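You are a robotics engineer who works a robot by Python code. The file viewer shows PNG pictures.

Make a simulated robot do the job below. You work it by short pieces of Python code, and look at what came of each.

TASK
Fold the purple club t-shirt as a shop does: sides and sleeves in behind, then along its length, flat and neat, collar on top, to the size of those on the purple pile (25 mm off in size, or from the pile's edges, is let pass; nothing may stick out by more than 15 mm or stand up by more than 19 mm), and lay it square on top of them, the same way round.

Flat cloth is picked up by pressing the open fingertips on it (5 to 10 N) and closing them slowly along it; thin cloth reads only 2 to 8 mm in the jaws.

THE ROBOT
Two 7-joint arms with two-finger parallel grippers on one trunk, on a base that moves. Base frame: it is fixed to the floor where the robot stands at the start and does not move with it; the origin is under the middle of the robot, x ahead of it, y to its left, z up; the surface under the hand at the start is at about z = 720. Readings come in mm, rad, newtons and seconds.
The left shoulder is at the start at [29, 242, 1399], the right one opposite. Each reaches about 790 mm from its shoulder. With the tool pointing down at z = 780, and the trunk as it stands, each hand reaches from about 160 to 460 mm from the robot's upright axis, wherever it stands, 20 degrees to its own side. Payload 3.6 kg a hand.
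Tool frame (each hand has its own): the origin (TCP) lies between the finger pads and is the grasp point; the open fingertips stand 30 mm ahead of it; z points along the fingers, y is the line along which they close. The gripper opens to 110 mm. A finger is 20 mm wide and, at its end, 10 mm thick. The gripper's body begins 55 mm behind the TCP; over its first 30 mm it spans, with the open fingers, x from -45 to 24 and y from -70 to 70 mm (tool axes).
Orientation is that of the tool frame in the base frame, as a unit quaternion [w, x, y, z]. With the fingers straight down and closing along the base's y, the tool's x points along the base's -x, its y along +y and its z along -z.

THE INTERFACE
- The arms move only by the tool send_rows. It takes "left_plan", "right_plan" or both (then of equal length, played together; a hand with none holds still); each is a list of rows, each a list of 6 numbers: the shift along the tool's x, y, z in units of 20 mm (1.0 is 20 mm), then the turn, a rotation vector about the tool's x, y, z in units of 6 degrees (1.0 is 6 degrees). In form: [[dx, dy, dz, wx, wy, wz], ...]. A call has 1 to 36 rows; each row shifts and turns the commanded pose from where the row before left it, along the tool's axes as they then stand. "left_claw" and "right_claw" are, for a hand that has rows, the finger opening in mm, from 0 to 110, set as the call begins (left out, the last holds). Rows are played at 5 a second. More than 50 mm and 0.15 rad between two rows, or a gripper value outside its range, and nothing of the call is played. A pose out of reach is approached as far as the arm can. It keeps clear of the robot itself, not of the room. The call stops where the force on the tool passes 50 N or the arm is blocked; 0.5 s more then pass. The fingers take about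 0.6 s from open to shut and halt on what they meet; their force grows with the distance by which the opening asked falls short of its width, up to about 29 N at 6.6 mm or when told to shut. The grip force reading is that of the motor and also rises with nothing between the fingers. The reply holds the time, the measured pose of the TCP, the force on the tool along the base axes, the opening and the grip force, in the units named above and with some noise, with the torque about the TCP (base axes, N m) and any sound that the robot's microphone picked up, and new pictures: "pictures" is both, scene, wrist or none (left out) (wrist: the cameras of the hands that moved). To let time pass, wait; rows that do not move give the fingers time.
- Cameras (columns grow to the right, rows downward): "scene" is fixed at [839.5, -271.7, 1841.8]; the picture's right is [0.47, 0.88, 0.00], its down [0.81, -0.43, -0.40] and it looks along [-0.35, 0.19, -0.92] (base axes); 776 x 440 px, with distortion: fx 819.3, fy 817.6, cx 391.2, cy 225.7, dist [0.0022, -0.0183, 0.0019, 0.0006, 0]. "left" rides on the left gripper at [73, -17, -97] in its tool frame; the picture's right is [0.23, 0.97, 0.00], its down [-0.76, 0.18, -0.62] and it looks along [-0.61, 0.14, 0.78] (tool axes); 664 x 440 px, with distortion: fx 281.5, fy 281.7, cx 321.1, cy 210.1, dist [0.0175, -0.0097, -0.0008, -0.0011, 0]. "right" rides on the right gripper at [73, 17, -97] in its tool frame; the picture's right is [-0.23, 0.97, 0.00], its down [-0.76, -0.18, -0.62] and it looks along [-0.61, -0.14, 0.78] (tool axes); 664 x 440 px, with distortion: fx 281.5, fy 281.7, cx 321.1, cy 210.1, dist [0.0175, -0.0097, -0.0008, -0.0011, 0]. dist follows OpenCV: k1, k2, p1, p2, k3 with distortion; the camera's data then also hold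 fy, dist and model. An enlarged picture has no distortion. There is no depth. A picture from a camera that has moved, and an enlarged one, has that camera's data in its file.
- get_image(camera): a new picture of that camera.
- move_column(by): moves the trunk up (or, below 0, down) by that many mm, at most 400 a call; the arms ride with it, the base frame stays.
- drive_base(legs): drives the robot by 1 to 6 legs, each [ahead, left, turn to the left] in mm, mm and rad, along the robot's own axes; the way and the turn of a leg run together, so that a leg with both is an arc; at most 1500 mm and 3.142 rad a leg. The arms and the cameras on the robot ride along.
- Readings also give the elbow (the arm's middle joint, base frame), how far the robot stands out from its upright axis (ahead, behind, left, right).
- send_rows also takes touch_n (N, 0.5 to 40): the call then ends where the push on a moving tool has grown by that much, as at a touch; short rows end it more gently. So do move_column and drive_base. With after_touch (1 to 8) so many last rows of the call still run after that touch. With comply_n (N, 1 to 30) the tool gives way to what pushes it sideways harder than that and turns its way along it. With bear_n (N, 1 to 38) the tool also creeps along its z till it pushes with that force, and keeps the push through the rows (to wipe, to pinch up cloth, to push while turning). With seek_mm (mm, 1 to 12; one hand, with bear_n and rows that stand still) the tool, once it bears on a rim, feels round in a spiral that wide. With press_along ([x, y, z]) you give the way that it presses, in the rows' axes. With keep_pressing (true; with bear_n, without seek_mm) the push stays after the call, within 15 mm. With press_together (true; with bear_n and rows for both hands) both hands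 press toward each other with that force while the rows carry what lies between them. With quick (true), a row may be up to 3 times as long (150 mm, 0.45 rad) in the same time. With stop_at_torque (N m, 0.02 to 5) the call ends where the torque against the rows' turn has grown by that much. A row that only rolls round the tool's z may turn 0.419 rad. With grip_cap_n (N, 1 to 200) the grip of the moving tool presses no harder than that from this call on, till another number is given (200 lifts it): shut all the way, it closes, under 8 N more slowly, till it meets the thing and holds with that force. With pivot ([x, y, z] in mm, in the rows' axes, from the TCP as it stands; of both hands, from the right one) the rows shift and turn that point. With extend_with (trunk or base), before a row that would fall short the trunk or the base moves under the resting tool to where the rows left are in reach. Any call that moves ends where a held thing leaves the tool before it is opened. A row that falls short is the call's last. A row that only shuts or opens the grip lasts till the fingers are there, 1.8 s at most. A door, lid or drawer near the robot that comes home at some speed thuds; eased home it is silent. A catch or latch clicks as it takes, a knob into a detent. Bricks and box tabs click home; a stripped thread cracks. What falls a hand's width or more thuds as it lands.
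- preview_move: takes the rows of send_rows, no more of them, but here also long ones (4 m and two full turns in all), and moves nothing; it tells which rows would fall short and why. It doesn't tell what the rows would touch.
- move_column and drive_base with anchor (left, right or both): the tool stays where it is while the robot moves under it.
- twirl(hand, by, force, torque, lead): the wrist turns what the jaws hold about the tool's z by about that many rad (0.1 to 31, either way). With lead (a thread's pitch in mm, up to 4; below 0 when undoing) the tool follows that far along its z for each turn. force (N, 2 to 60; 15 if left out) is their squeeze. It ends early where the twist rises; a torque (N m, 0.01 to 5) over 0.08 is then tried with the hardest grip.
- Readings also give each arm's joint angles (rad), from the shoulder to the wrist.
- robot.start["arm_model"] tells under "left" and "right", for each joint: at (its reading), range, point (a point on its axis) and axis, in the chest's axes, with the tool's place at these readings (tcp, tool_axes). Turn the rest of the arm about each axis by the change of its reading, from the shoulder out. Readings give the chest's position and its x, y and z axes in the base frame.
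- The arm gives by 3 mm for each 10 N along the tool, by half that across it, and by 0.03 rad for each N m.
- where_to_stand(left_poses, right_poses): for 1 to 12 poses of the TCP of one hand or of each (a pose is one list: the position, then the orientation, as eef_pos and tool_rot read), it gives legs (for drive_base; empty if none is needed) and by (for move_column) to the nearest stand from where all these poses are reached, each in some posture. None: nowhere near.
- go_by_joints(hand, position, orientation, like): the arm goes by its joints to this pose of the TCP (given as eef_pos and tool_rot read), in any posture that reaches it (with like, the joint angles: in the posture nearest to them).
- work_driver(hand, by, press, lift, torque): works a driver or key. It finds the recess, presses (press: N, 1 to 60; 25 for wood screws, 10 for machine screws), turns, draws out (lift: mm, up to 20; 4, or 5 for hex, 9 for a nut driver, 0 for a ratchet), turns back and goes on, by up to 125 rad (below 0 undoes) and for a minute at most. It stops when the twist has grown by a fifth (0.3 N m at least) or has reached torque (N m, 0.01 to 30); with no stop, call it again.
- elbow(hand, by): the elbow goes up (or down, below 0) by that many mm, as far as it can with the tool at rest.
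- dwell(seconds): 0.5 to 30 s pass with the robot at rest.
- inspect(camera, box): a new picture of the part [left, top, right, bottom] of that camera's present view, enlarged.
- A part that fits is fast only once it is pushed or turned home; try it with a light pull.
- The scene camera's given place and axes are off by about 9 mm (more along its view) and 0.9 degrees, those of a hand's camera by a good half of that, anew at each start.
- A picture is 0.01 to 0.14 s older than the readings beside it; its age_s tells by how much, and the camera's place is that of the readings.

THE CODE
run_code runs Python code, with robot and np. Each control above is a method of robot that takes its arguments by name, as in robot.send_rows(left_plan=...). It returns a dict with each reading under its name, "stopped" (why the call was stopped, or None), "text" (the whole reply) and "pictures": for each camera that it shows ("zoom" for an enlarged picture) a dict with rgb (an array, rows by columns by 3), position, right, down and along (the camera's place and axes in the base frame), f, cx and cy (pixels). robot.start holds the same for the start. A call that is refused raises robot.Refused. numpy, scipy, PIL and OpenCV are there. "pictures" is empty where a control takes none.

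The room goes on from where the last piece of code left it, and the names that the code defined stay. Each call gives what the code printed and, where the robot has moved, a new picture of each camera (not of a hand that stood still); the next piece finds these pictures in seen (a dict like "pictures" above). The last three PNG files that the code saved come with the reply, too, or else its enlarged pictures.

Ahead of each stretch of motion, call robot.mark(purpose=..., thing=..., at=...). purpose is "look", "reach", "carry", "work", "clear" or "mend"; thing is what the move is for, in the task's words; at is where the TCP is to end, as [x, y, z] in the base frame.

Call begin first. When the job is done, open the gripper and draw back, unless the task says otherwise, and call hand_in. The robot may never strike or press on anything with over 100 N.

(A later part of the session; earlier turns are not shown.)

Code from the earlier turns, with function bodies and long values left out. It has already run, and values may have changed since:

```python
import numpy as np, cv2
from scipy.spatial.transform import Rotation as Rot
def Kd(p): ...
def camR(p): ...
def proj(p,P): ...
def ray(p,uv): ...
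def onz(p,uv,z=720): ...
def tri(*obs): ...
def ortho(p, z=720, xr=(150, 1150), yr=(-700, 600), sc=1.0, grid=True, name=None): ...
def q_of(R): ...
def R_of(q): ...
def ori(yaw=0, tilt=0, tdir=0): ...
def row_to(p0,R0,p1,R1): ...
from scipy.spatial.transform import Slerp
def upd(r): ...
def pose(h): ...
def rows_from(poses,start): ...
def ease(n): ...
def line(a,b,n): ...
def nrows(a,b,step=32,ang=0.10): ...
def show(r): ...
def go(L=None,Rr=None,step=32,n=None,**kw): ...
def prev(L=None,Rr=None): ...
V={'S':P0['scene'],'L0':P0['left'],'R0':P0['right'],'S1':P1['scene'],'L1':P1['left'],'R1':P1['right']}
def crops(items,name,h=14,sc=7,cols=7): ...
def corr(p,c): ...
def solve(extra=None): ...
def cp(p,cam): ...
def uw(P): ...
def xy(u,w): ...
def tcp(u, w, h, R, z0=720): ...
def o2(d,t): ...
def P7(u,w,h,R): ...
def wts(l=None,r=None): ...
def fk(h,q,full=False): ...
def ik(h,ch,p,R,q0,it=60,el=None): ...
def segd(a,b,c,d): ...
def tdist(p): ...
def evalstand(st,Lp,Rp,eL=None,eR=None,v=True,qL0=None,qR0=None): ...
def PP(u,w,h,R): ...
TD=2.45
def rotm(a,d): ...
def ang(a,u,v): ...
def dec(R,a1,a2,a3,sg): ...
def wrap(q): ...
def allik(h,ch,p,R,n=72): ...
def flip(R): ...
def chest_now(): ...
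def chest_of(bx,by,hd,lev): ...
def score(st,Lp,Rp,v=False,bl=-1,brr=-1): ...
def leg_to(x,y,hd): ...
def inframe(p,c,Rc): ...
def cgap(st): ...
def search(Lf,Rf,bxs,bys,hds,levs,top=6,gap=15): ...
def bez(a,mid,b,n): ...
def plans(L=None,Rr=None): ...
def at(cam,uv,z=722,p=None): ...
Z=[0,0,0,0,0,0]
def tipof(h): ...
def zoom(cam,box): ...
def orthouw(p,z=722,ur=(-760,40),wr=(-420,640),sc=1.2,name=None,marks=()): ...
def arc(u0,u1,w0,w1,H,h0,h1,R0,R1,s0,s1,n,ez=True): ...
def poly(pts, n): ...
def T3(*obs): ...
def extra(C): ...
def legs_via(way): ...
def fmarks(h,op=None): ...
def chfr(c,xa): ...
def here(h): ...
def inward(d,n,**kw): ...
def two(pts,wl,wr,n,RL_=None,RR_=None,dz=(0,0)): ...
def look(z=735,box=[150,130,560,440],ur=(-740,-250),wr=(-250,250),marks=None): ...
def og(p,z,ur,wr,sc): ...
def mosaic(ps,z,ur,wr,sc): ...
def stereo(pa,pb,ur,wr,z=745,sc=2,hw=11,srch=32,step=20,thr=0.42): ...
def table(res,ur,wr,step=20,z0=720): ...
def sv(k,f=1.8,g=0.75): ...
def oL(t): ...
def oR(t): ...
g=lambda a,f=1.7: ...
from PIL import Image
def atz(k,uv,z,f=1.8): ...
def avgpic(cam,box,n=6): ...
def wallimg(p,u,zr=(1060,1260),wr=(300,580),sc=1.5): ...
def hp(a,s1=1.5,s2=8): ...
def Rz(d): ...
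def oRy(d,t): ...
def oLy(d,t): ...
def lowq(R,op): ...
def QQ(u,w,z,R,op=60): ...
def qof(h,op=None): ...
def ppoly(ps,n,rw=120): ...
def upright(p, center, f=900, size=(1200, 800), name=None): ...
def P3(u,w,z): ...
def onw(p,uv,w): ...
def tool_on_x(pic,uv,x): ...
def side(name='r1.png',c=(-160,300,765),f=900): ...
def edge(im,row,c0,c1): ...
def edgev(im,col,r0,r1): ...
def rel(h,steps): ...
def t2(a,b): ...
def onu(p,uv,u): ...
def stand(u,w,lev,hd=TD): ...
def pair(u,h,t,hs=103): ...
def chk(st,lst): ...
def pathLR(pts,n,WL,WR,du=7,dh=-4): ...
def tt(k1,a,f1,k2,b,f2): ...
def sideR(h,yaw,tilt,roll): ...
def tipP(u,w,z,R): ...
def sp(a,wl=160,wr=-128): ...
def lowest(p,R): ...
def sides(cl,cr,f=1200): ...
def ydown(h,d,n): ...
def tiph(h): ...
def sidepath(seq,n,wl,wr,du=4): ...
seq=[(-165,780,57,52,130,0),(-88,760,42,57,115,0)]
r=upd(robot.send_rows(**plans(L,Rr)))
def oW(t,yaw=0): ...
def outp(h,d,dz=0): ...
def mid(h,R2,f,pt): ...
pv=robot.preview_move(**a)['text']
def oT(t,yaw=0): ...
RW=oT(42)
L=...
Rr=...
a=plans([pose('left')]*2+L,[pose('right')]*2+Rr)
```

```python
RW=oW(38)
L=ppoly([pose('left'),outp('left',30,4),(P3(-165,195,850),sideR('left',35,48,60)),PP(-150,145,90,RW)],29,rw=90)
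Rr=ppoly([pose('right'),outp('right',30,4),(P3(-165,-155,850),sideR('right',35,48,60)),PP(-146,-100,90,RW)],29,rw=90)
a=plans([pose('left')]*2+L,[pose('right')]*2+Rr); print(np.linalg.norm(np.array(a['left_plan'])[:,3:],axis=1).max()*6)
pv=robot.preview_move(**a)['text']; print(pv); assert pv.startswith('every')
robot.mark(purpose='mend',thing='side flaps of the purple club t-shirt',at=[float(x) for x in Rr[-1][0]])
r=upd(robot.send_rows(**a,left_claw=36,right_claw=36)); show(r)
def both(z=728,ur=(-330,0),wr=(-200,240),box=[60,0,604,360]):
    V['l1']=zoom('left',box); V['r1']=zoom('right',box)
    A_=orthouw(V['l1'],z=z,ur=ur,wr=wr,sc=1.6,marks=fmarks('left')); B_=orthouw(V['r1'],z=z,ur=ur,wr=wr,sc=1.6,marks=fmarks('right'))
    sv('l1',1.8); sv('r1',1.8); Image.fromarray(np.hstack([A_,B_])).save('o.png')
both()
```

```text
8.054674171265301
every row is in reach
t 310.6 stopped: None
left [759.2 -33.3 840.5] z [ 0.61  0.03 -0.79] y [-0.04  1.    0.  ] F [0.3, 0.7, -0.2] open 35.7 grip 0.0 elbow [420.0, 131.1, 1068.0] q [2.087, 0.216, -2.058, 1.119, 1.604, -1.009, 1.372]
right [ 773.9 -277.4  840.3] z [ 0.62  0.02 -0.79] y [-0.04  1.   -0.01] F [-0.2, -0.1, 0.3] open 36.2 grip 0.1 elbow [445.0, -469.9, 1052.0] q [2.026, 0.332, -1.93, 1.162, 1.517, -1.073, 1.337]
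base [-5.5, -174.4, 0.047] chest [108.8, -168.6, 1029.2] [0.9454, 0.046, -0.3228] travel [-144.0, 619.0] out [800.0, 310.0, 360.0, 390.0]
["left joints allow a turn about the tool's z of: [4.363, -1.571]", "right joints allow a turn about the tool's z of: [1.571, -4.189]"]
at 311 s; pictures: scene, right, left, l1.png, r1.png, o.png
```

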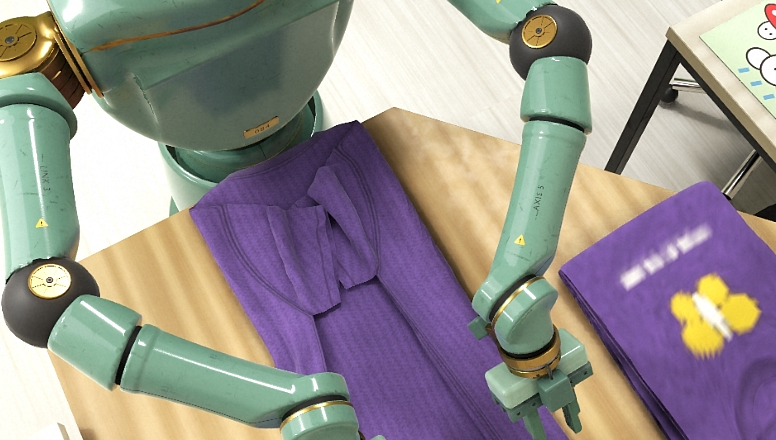

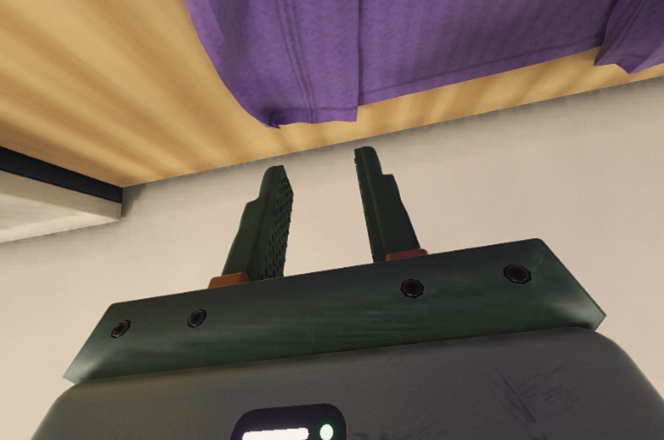

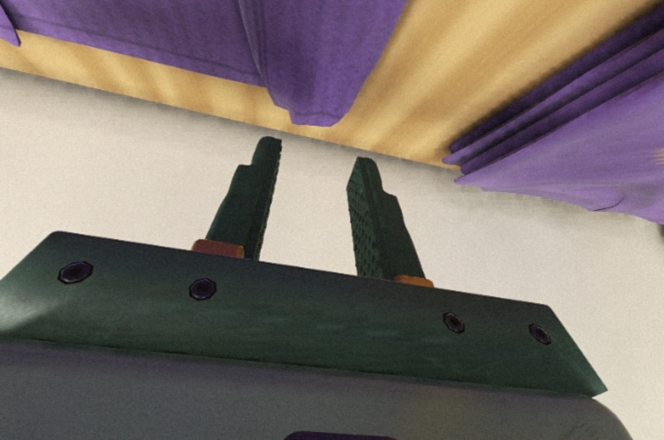

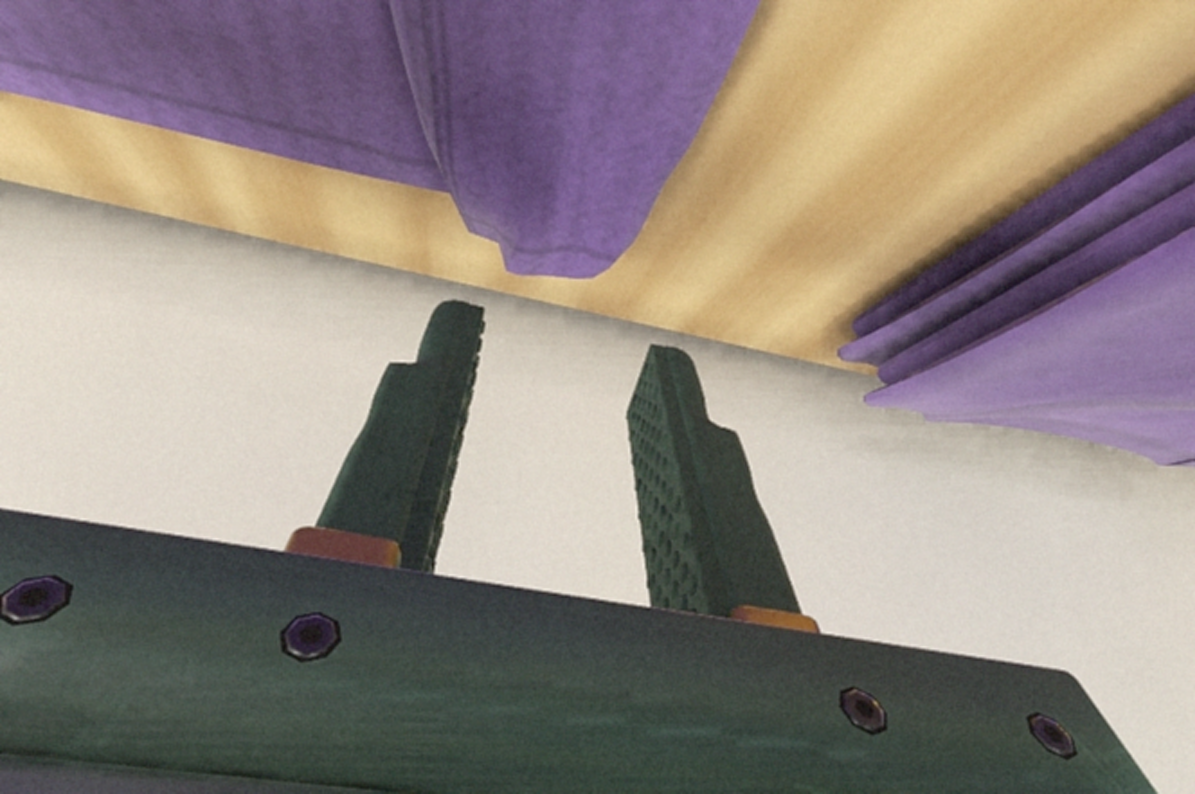

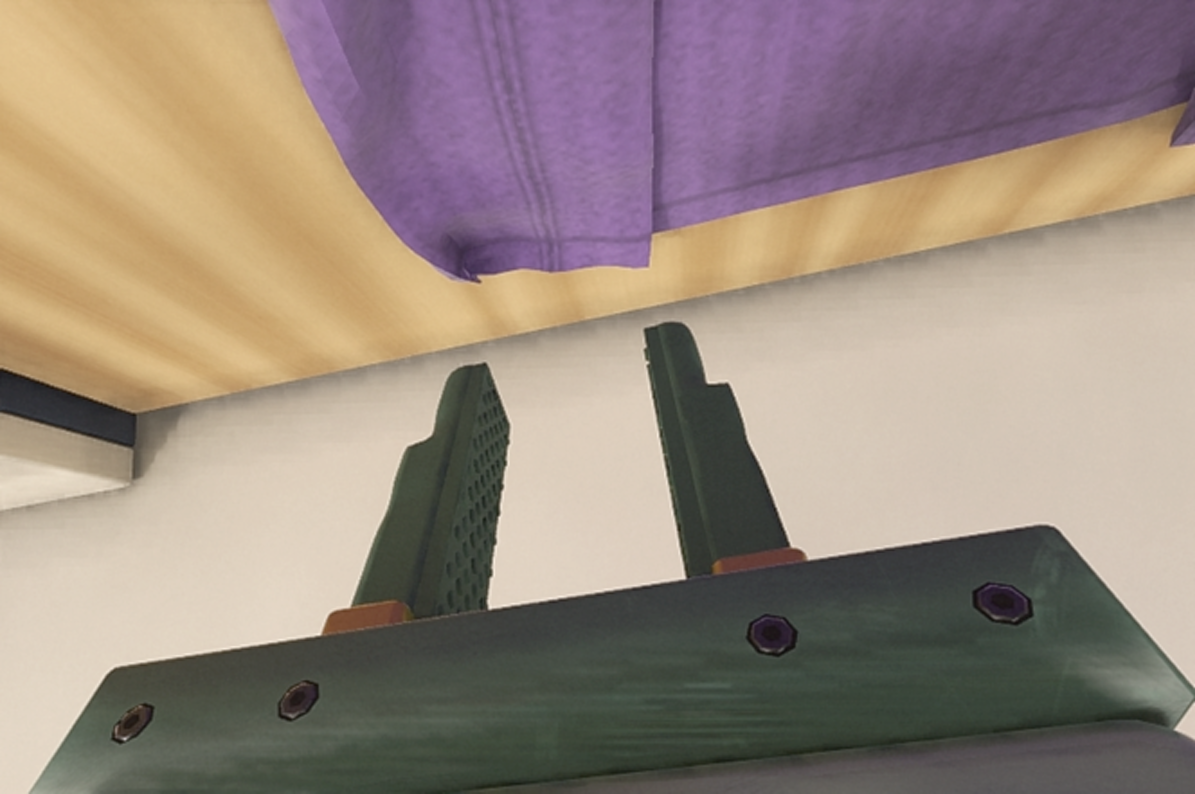

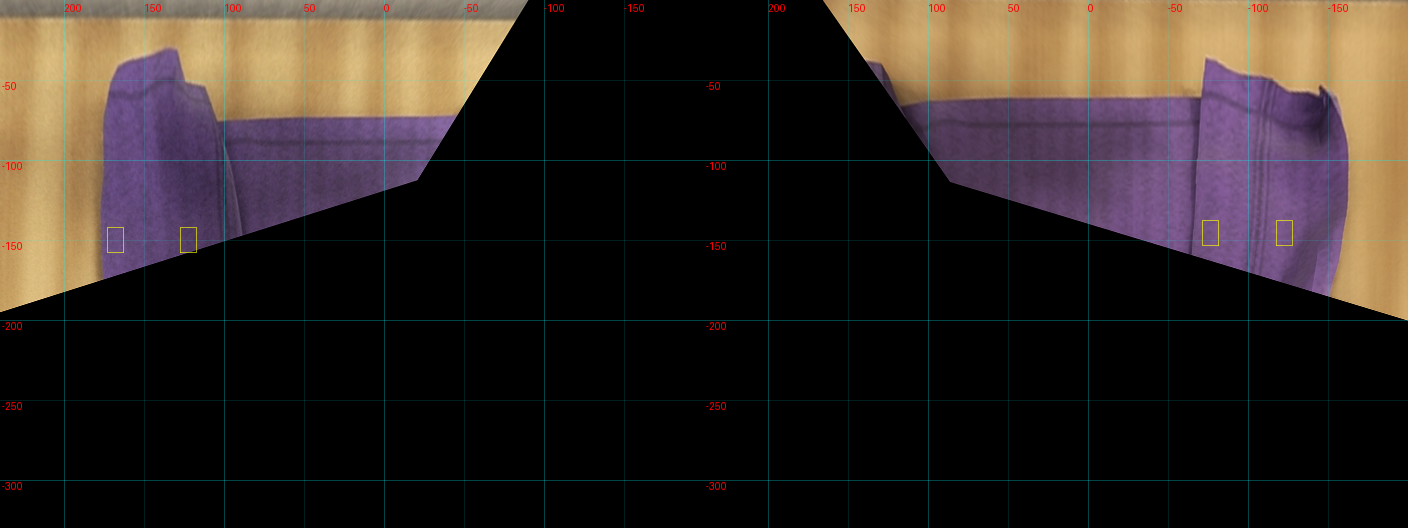

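```python
RWL=oW(46,-10); RWR=oW(46,10)
sL=PP(-122,130,13,RWL); sR=PP(-114,-134,13,RWR)
L=line(pose('left'),sL,7); Rr=line(pose('right'),sR,7)
print(robot.preview_move(**plans(L+[PP(-120,90,6,RWL)],Rr+[sR]))['text']); pv=robot.preview_move(**plans(None,Rr+[PP(-114,-25,6,RWR)]))['text']; print(pv)
if pv.startswith('every'):
    r=upd(robot.send_rows(**plans(L,Rr),left_claw=0,right_claw=0)); print(tipof('left'),tipof('right'))
    for h in ('left','right'):
        r=upd(robot.send_rows(**{h+'_plan':rel(h,[(0,0,-1.5)]*9)},touch_n=1.5)); print(h,r['stopped'],tipof(h),r[h+'_wrist_force'])
    both()
```

```text
every row is in reach
every row is in reach
[-122.5  129.5  733.1] [-113.7 -134.2  732.4]
left stopped in row 9 (left hand): the force on the tool changed by as much as was asked; the commanded pose now lies on the row's line, as far along as the tool got [-122.4  130.1  723.2] [0.4, 0.3, 0.9]
right stopped in row 7 (right hand): the force on the tool changed by as much as was asked; the commanded pose now lies on the row's line, as far along as the tool got [-113.7 -134.6  725. ] [-0.8, -0.1, 0.7]
at 317 s; pictures: scene, right, left, l1.png, r1.png, o.png
```

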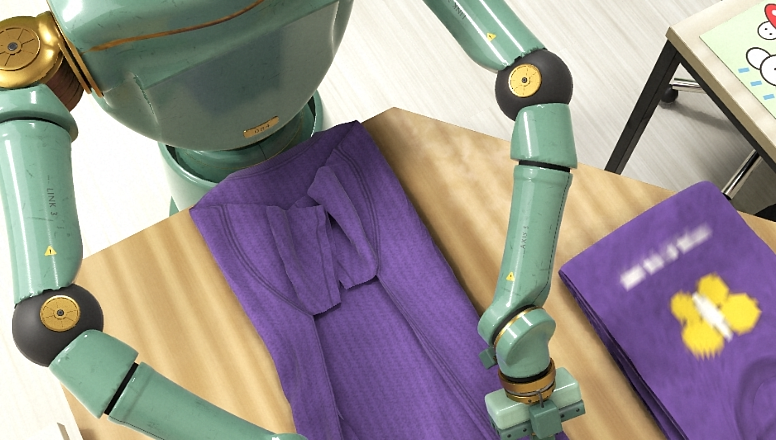

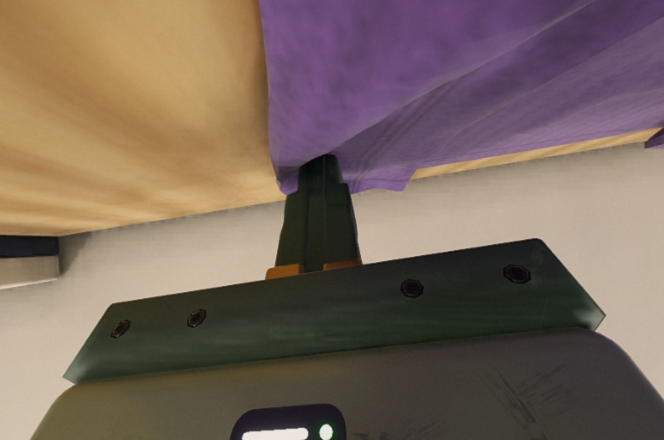

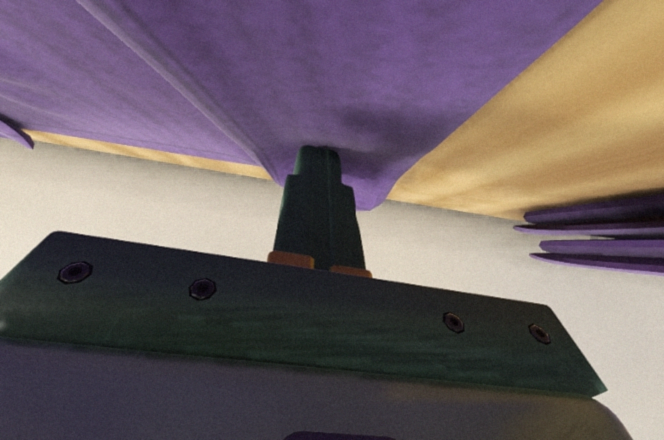

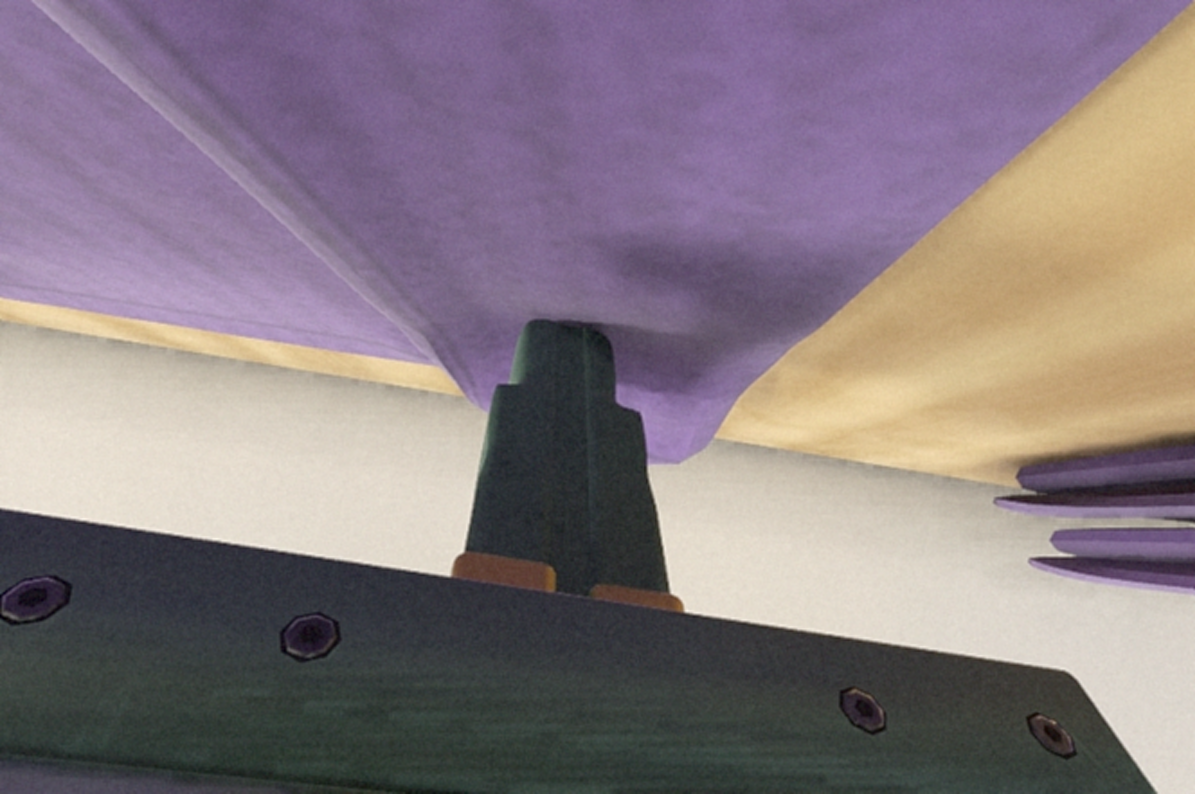

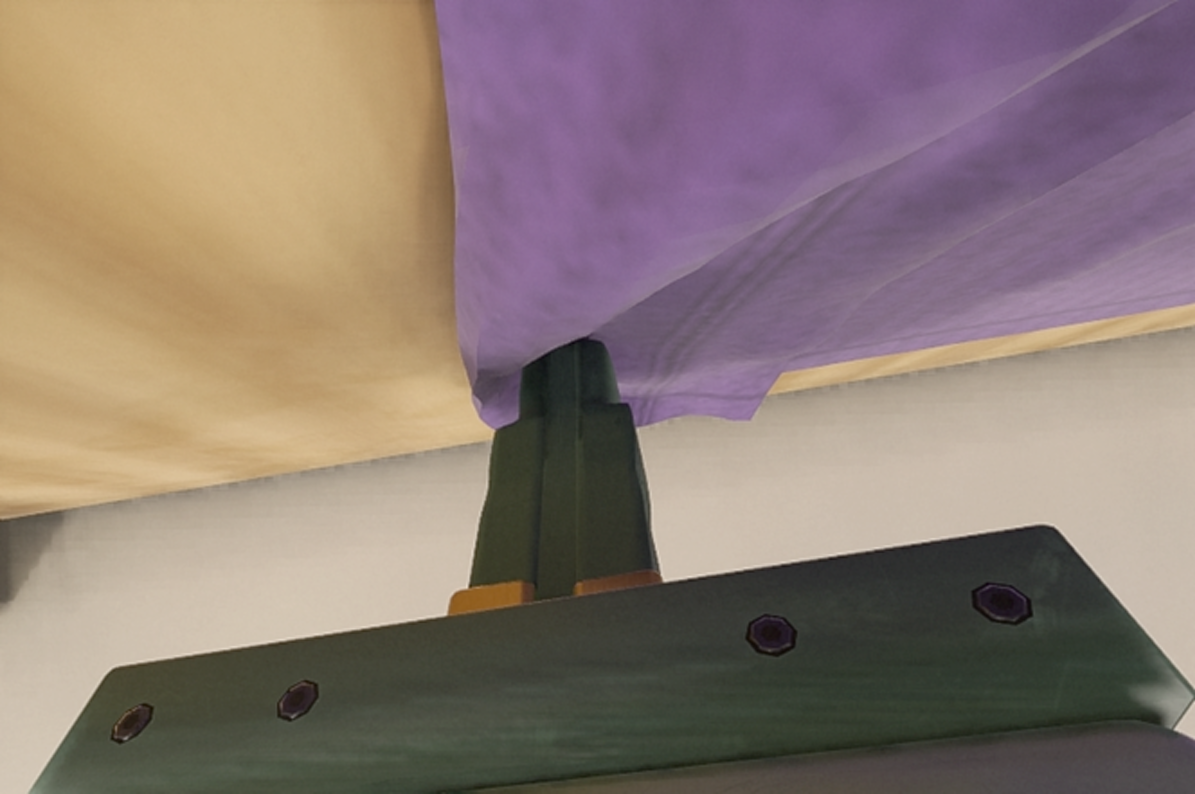

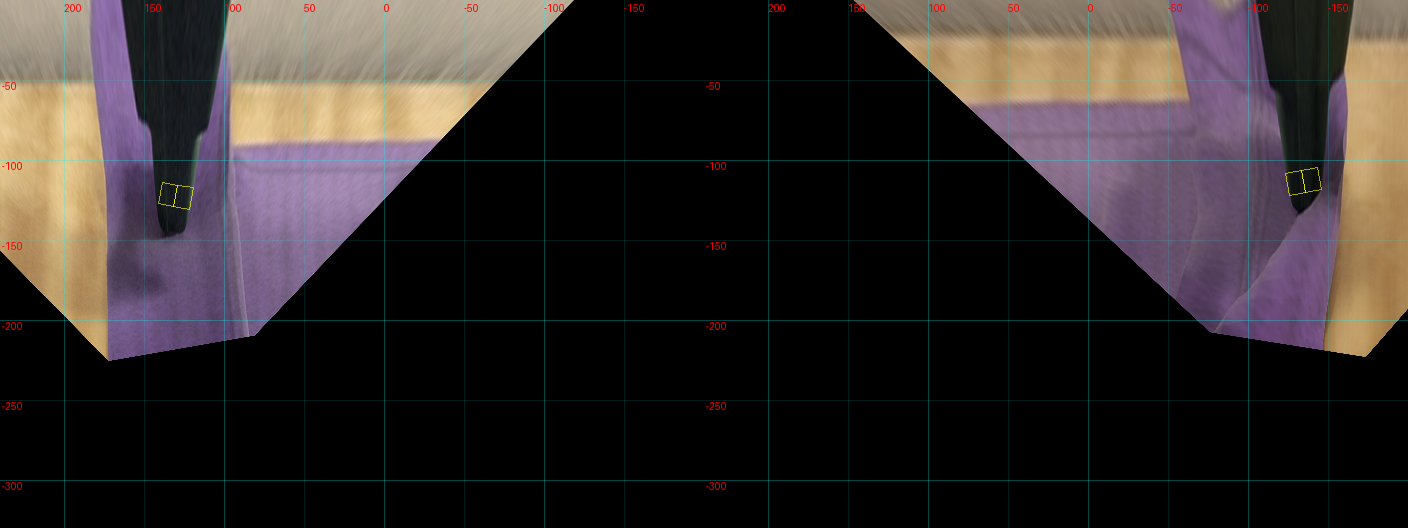

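```python
r=upd(robot.send_rows(left_plan=rel('left',[(0,0,2)]+[(0,-5.2,0)]*7),right_plan=rel('right',[(0,0,2)]+[(0,8,0)]*7))); print(tipof('left'),tipof('right'),r['left_wrist_force'],r['right_wrist_force'])
both(z=724,ur=(-260,0))
```

```text
[-122.6   93.6  725.2] [-113.9  -78.   726.3] [0.3, 0.8, -0.1] [-0.8, -0.1, 0.2]
at 319 s; pictures: scene, right, left, l1.png, r1.png, o.png
```

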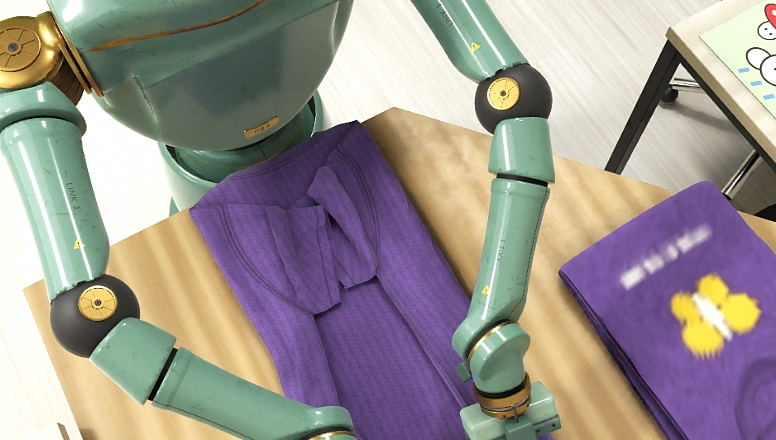

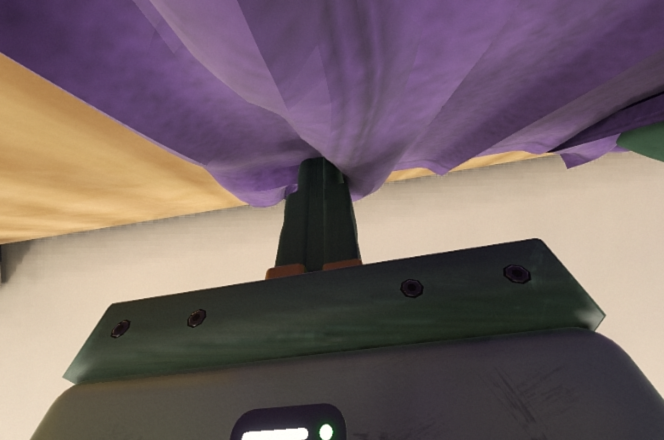

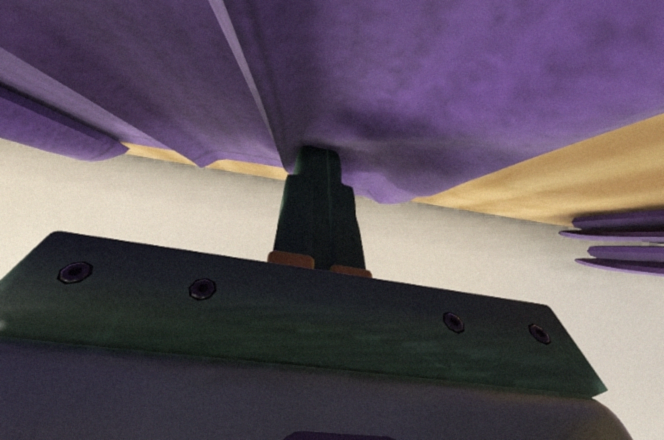

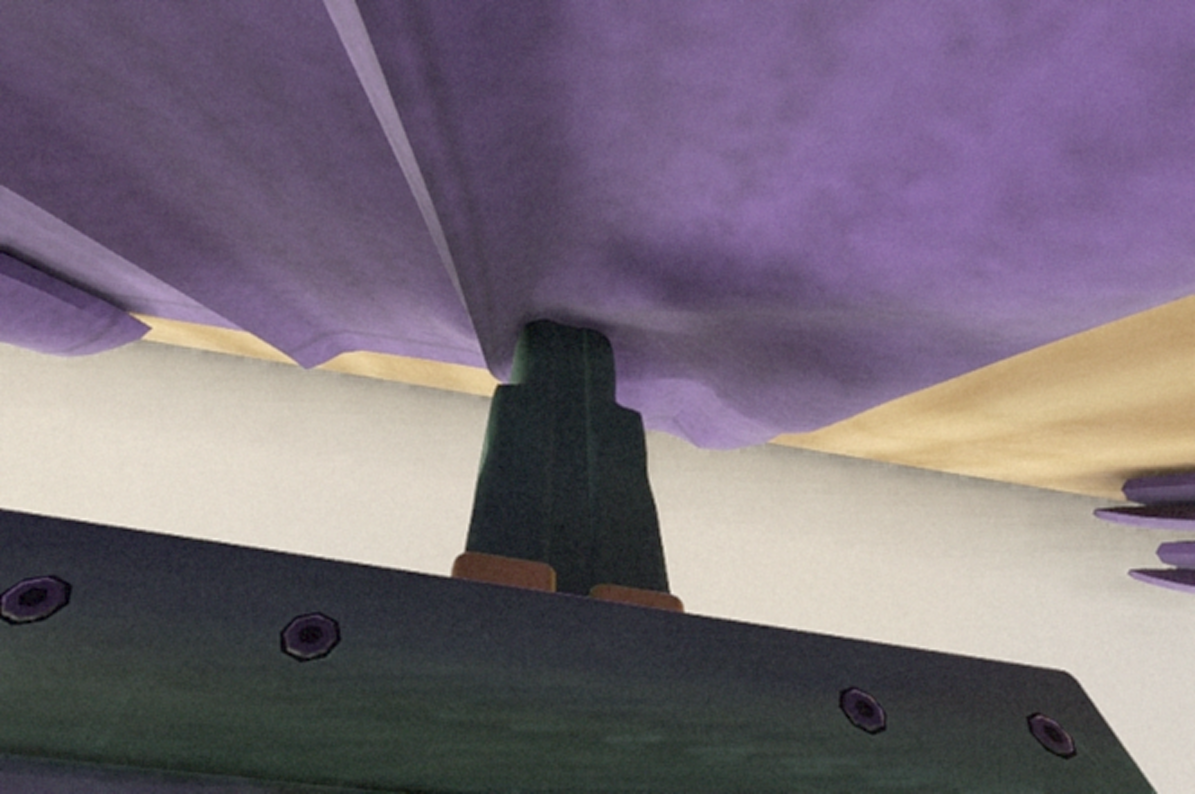

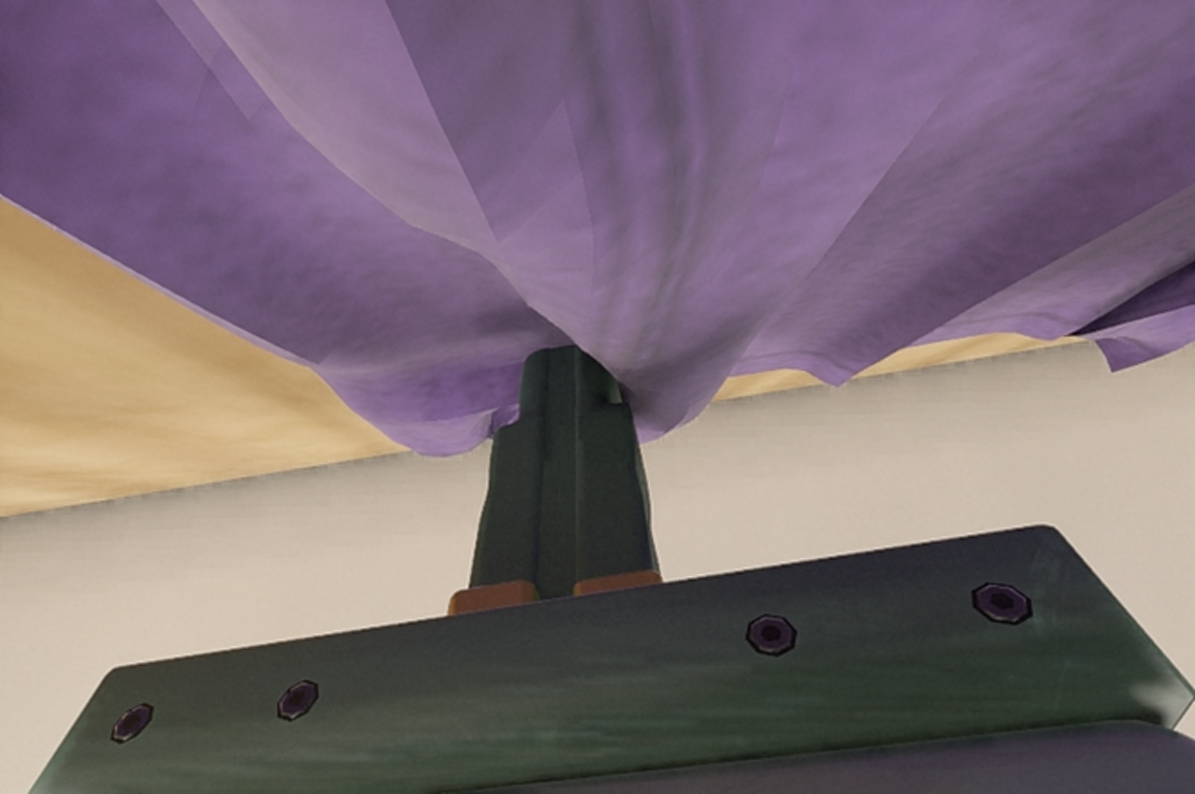

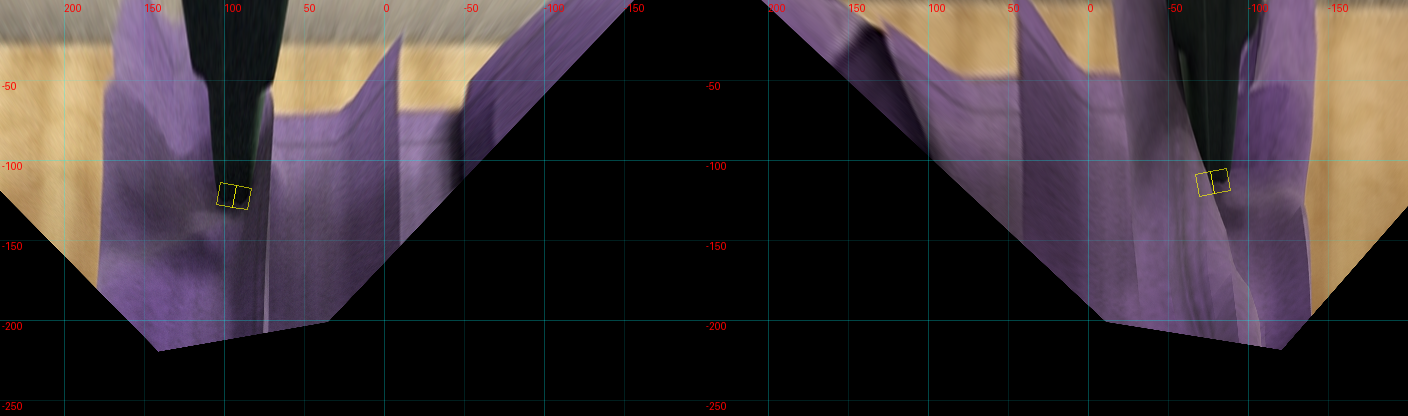

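```python
L=poly([here('left'),(-126,96,30,RWL),(-215,150,150,oW(8,-25))],11)
pv=robot.preview_move(**plans(L,None))['text']; print(pv); assert pv.startswith('every')
r=upd(robot.send_rows(**plans(L,None))); print(tipof('left'))
V['l1']=cp(robot.get_image(camera='left')['pictures']['left'],'left')
V['l1']=zoom('left',[0,0,560,300]); sv('l1',1.8)
orthouw(V['l1'],z=726,ur=(-400,0),wr=(-200,240),sc=2,name='o.png');
```

```text
every row is in reach
[-214.9  150.6  870.2]
at 322 s; pictures: scene, left, l1.png, o.png
```

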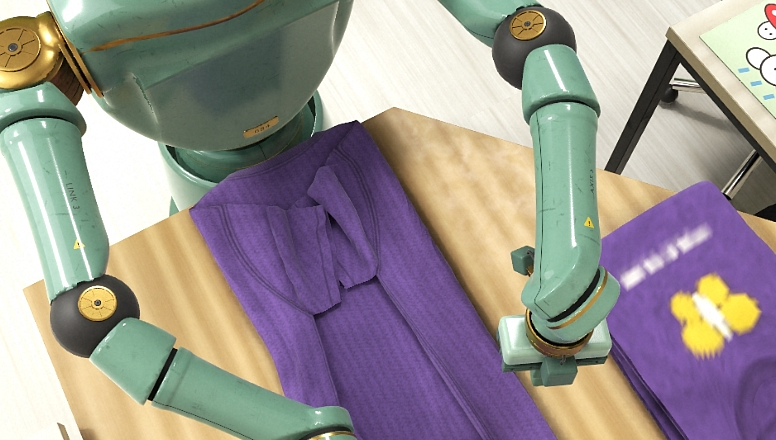

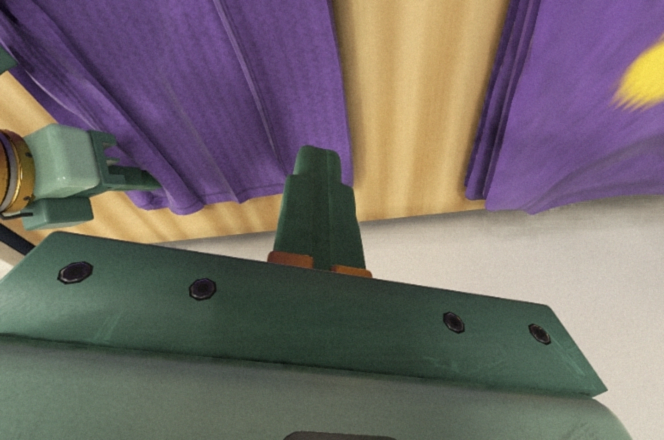

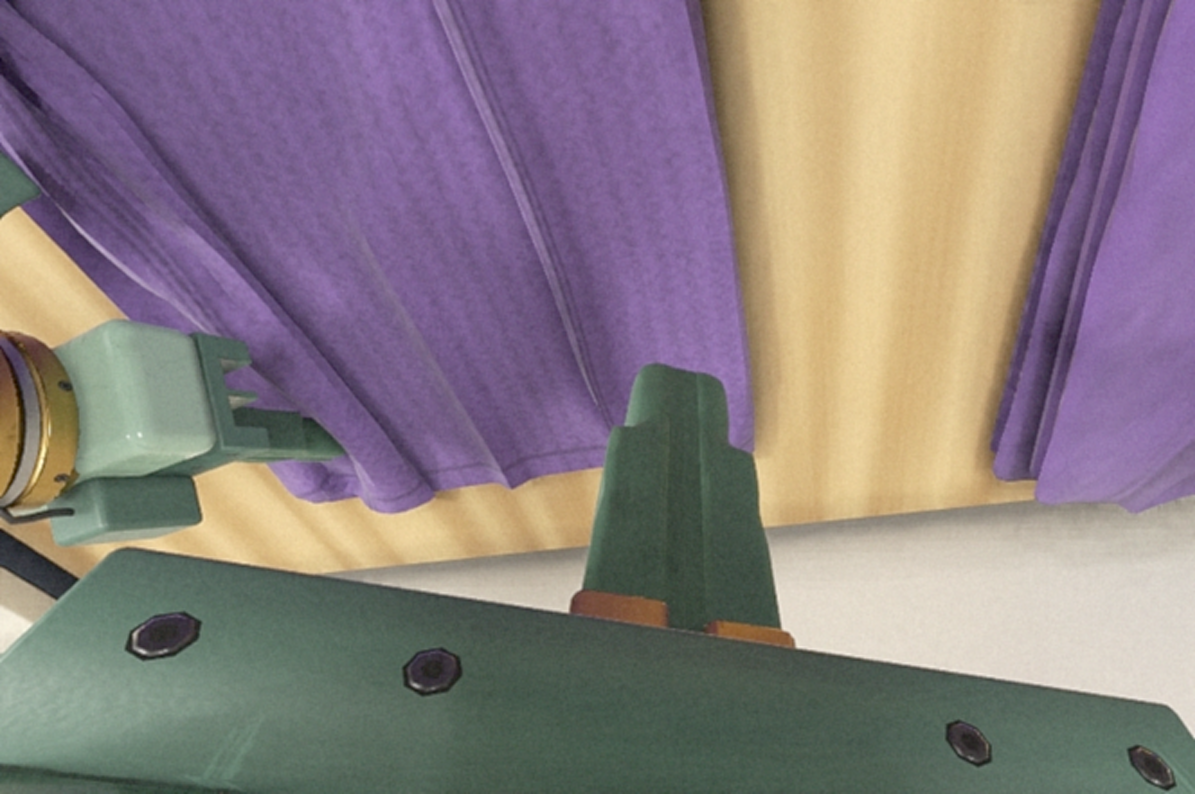

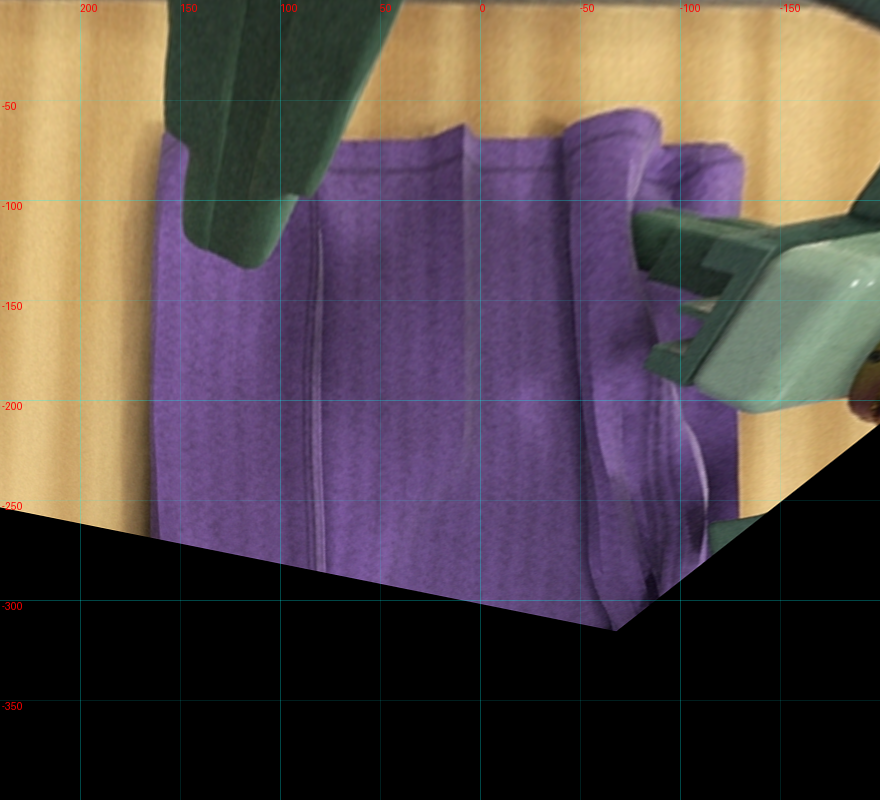

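```python
r=upd(robot.send_rows(right_plan=rel('right',[(0,-1,14),(0,2,16),(0,4,8)])))
Rr=poly([here('right'),(-114,-60,38,RWR),(-114,-58,6.5,RWR)],6)
r=upd(robot.send_rows(right_plan=rel('right',[(0,0,0)])+rows_from(Rr,pose('right')),right_claw=58)); print(tipof('right'),r['right_wrist_force'])
def lv(name='o.png'):
    V['l1']=zoom('left',[0,0,400,265]); sv('l1',1.8); orthouw(V['l1'],z=726,ur=(-350,0),wr=(-200,200),sc=2,name=name)
lv()
V['r1']=zoom('right',[60,0,604,360]); sv('r1',1.5)
```

```text
[-113.5  -57.1  726.3] [-0.3, 0.1, 0.3]
at 325 s; pictures: scene, right, l1.png, o.png, r1.png
```

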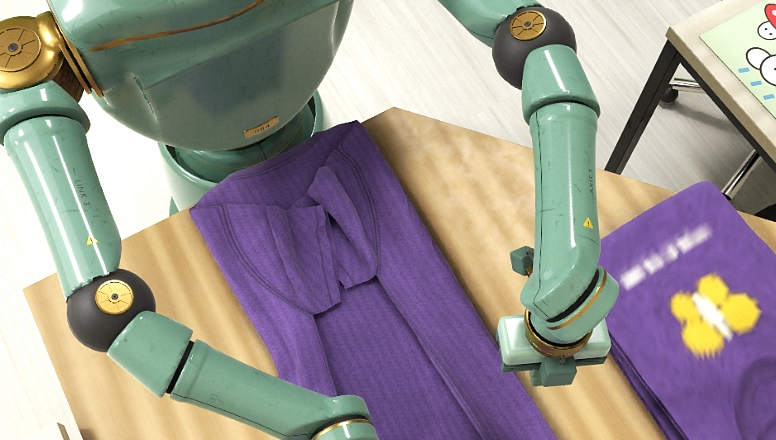

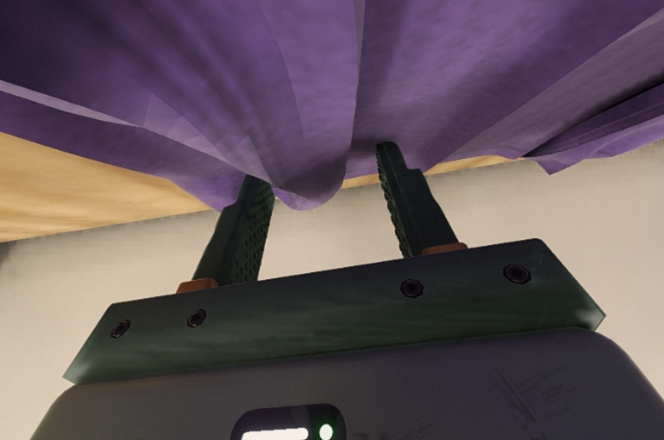

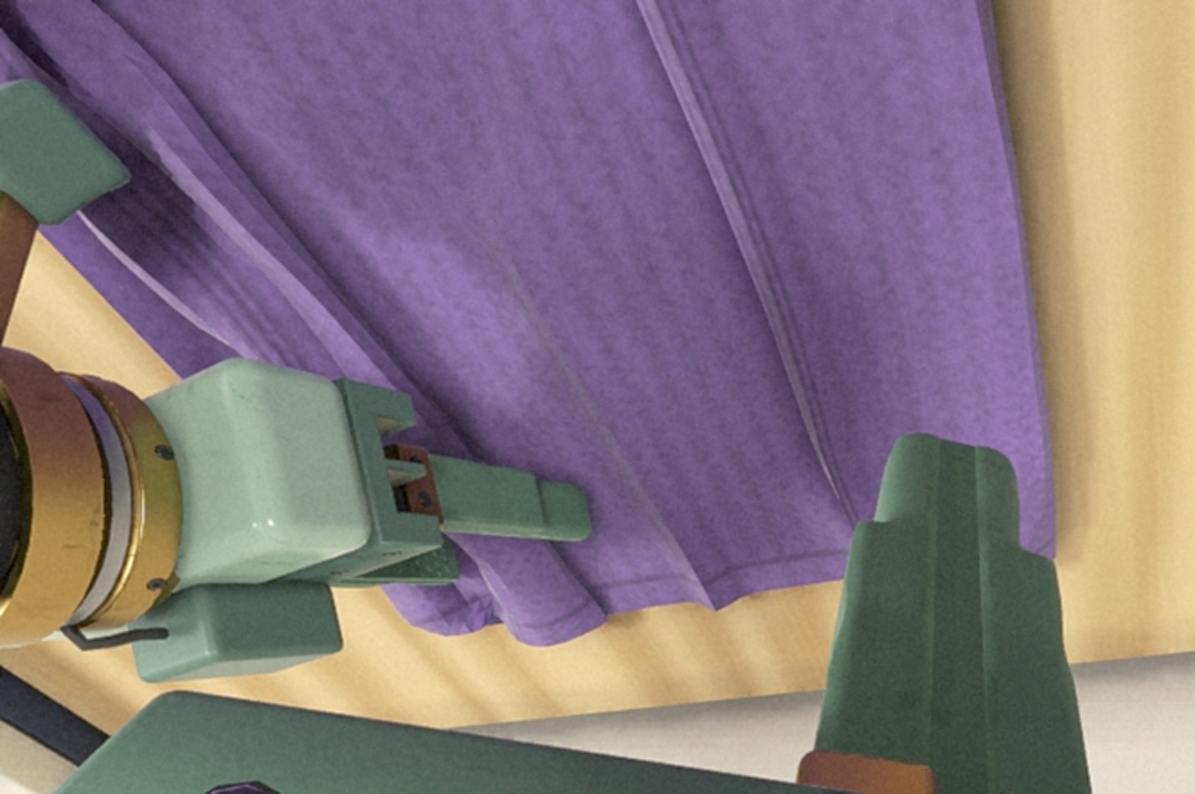

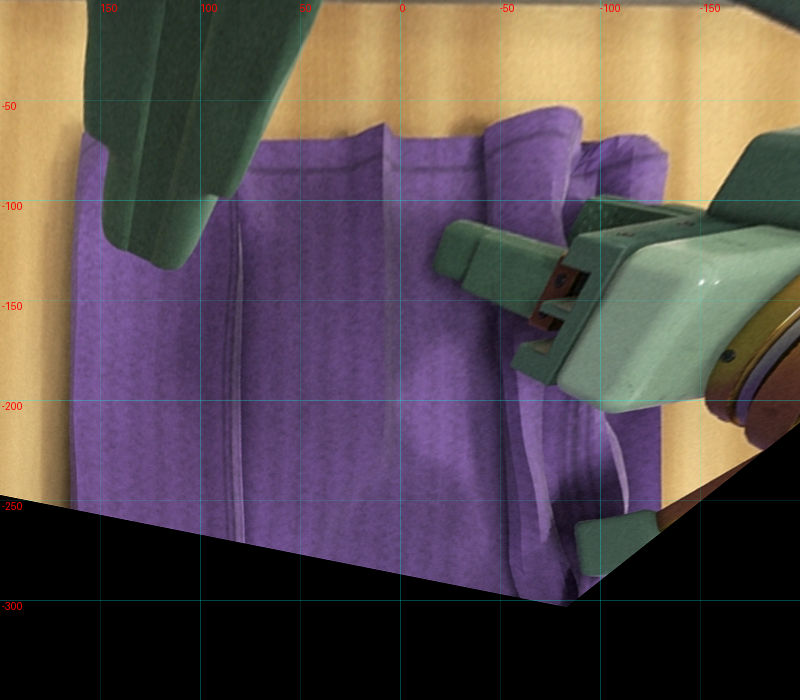

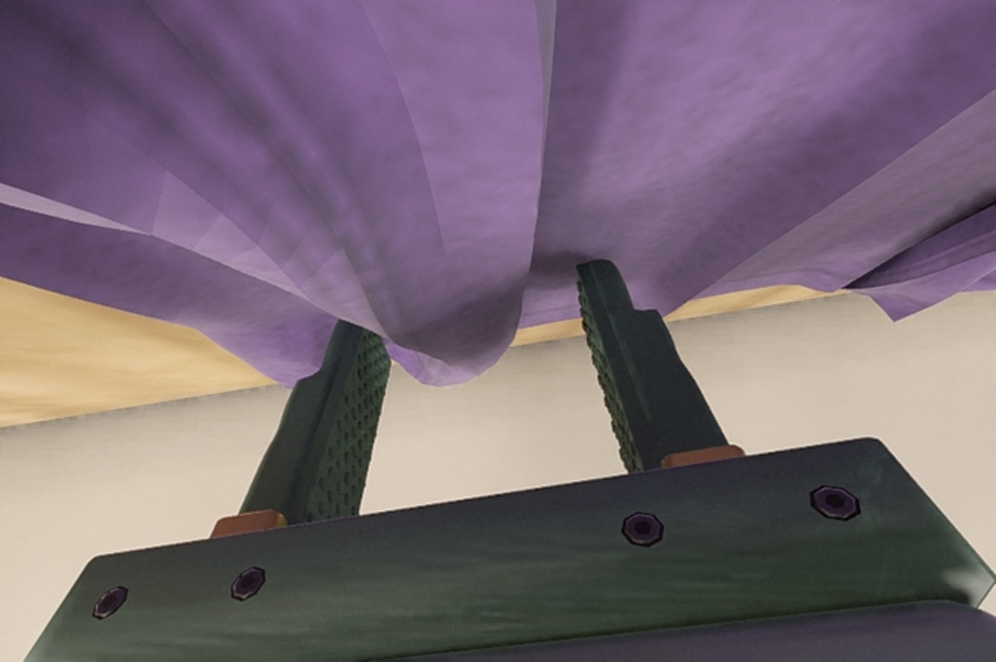

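```python
r=upd(robot.send_rows(right_plan=[Z]*7,right_claw=0,grip_cap_n=25)); print(r['right_opening'],r['right_grip_force'])
Rr=poly([here('right'),(-112,-52,24,RWR),(-108,-18,26,RWR)],8)
pv=robot.preview_move(**plans(None,Rr))['text']; print(pv); assert pv.startswith('every')
r=upd(robot.send_rows(**plans(None,Rr))); print(tipof('right'),r['right_opening'])
lv(); V['r1']=zoom('right',[60,0,604,360]); sv('r1',1.5)
```

```text
5.4 26.3
every row is in reach
[-108.3  -17.6  745.5] 5.4
at 330 s; pictures: scene, right, l1.png, o.png, r1.png
```

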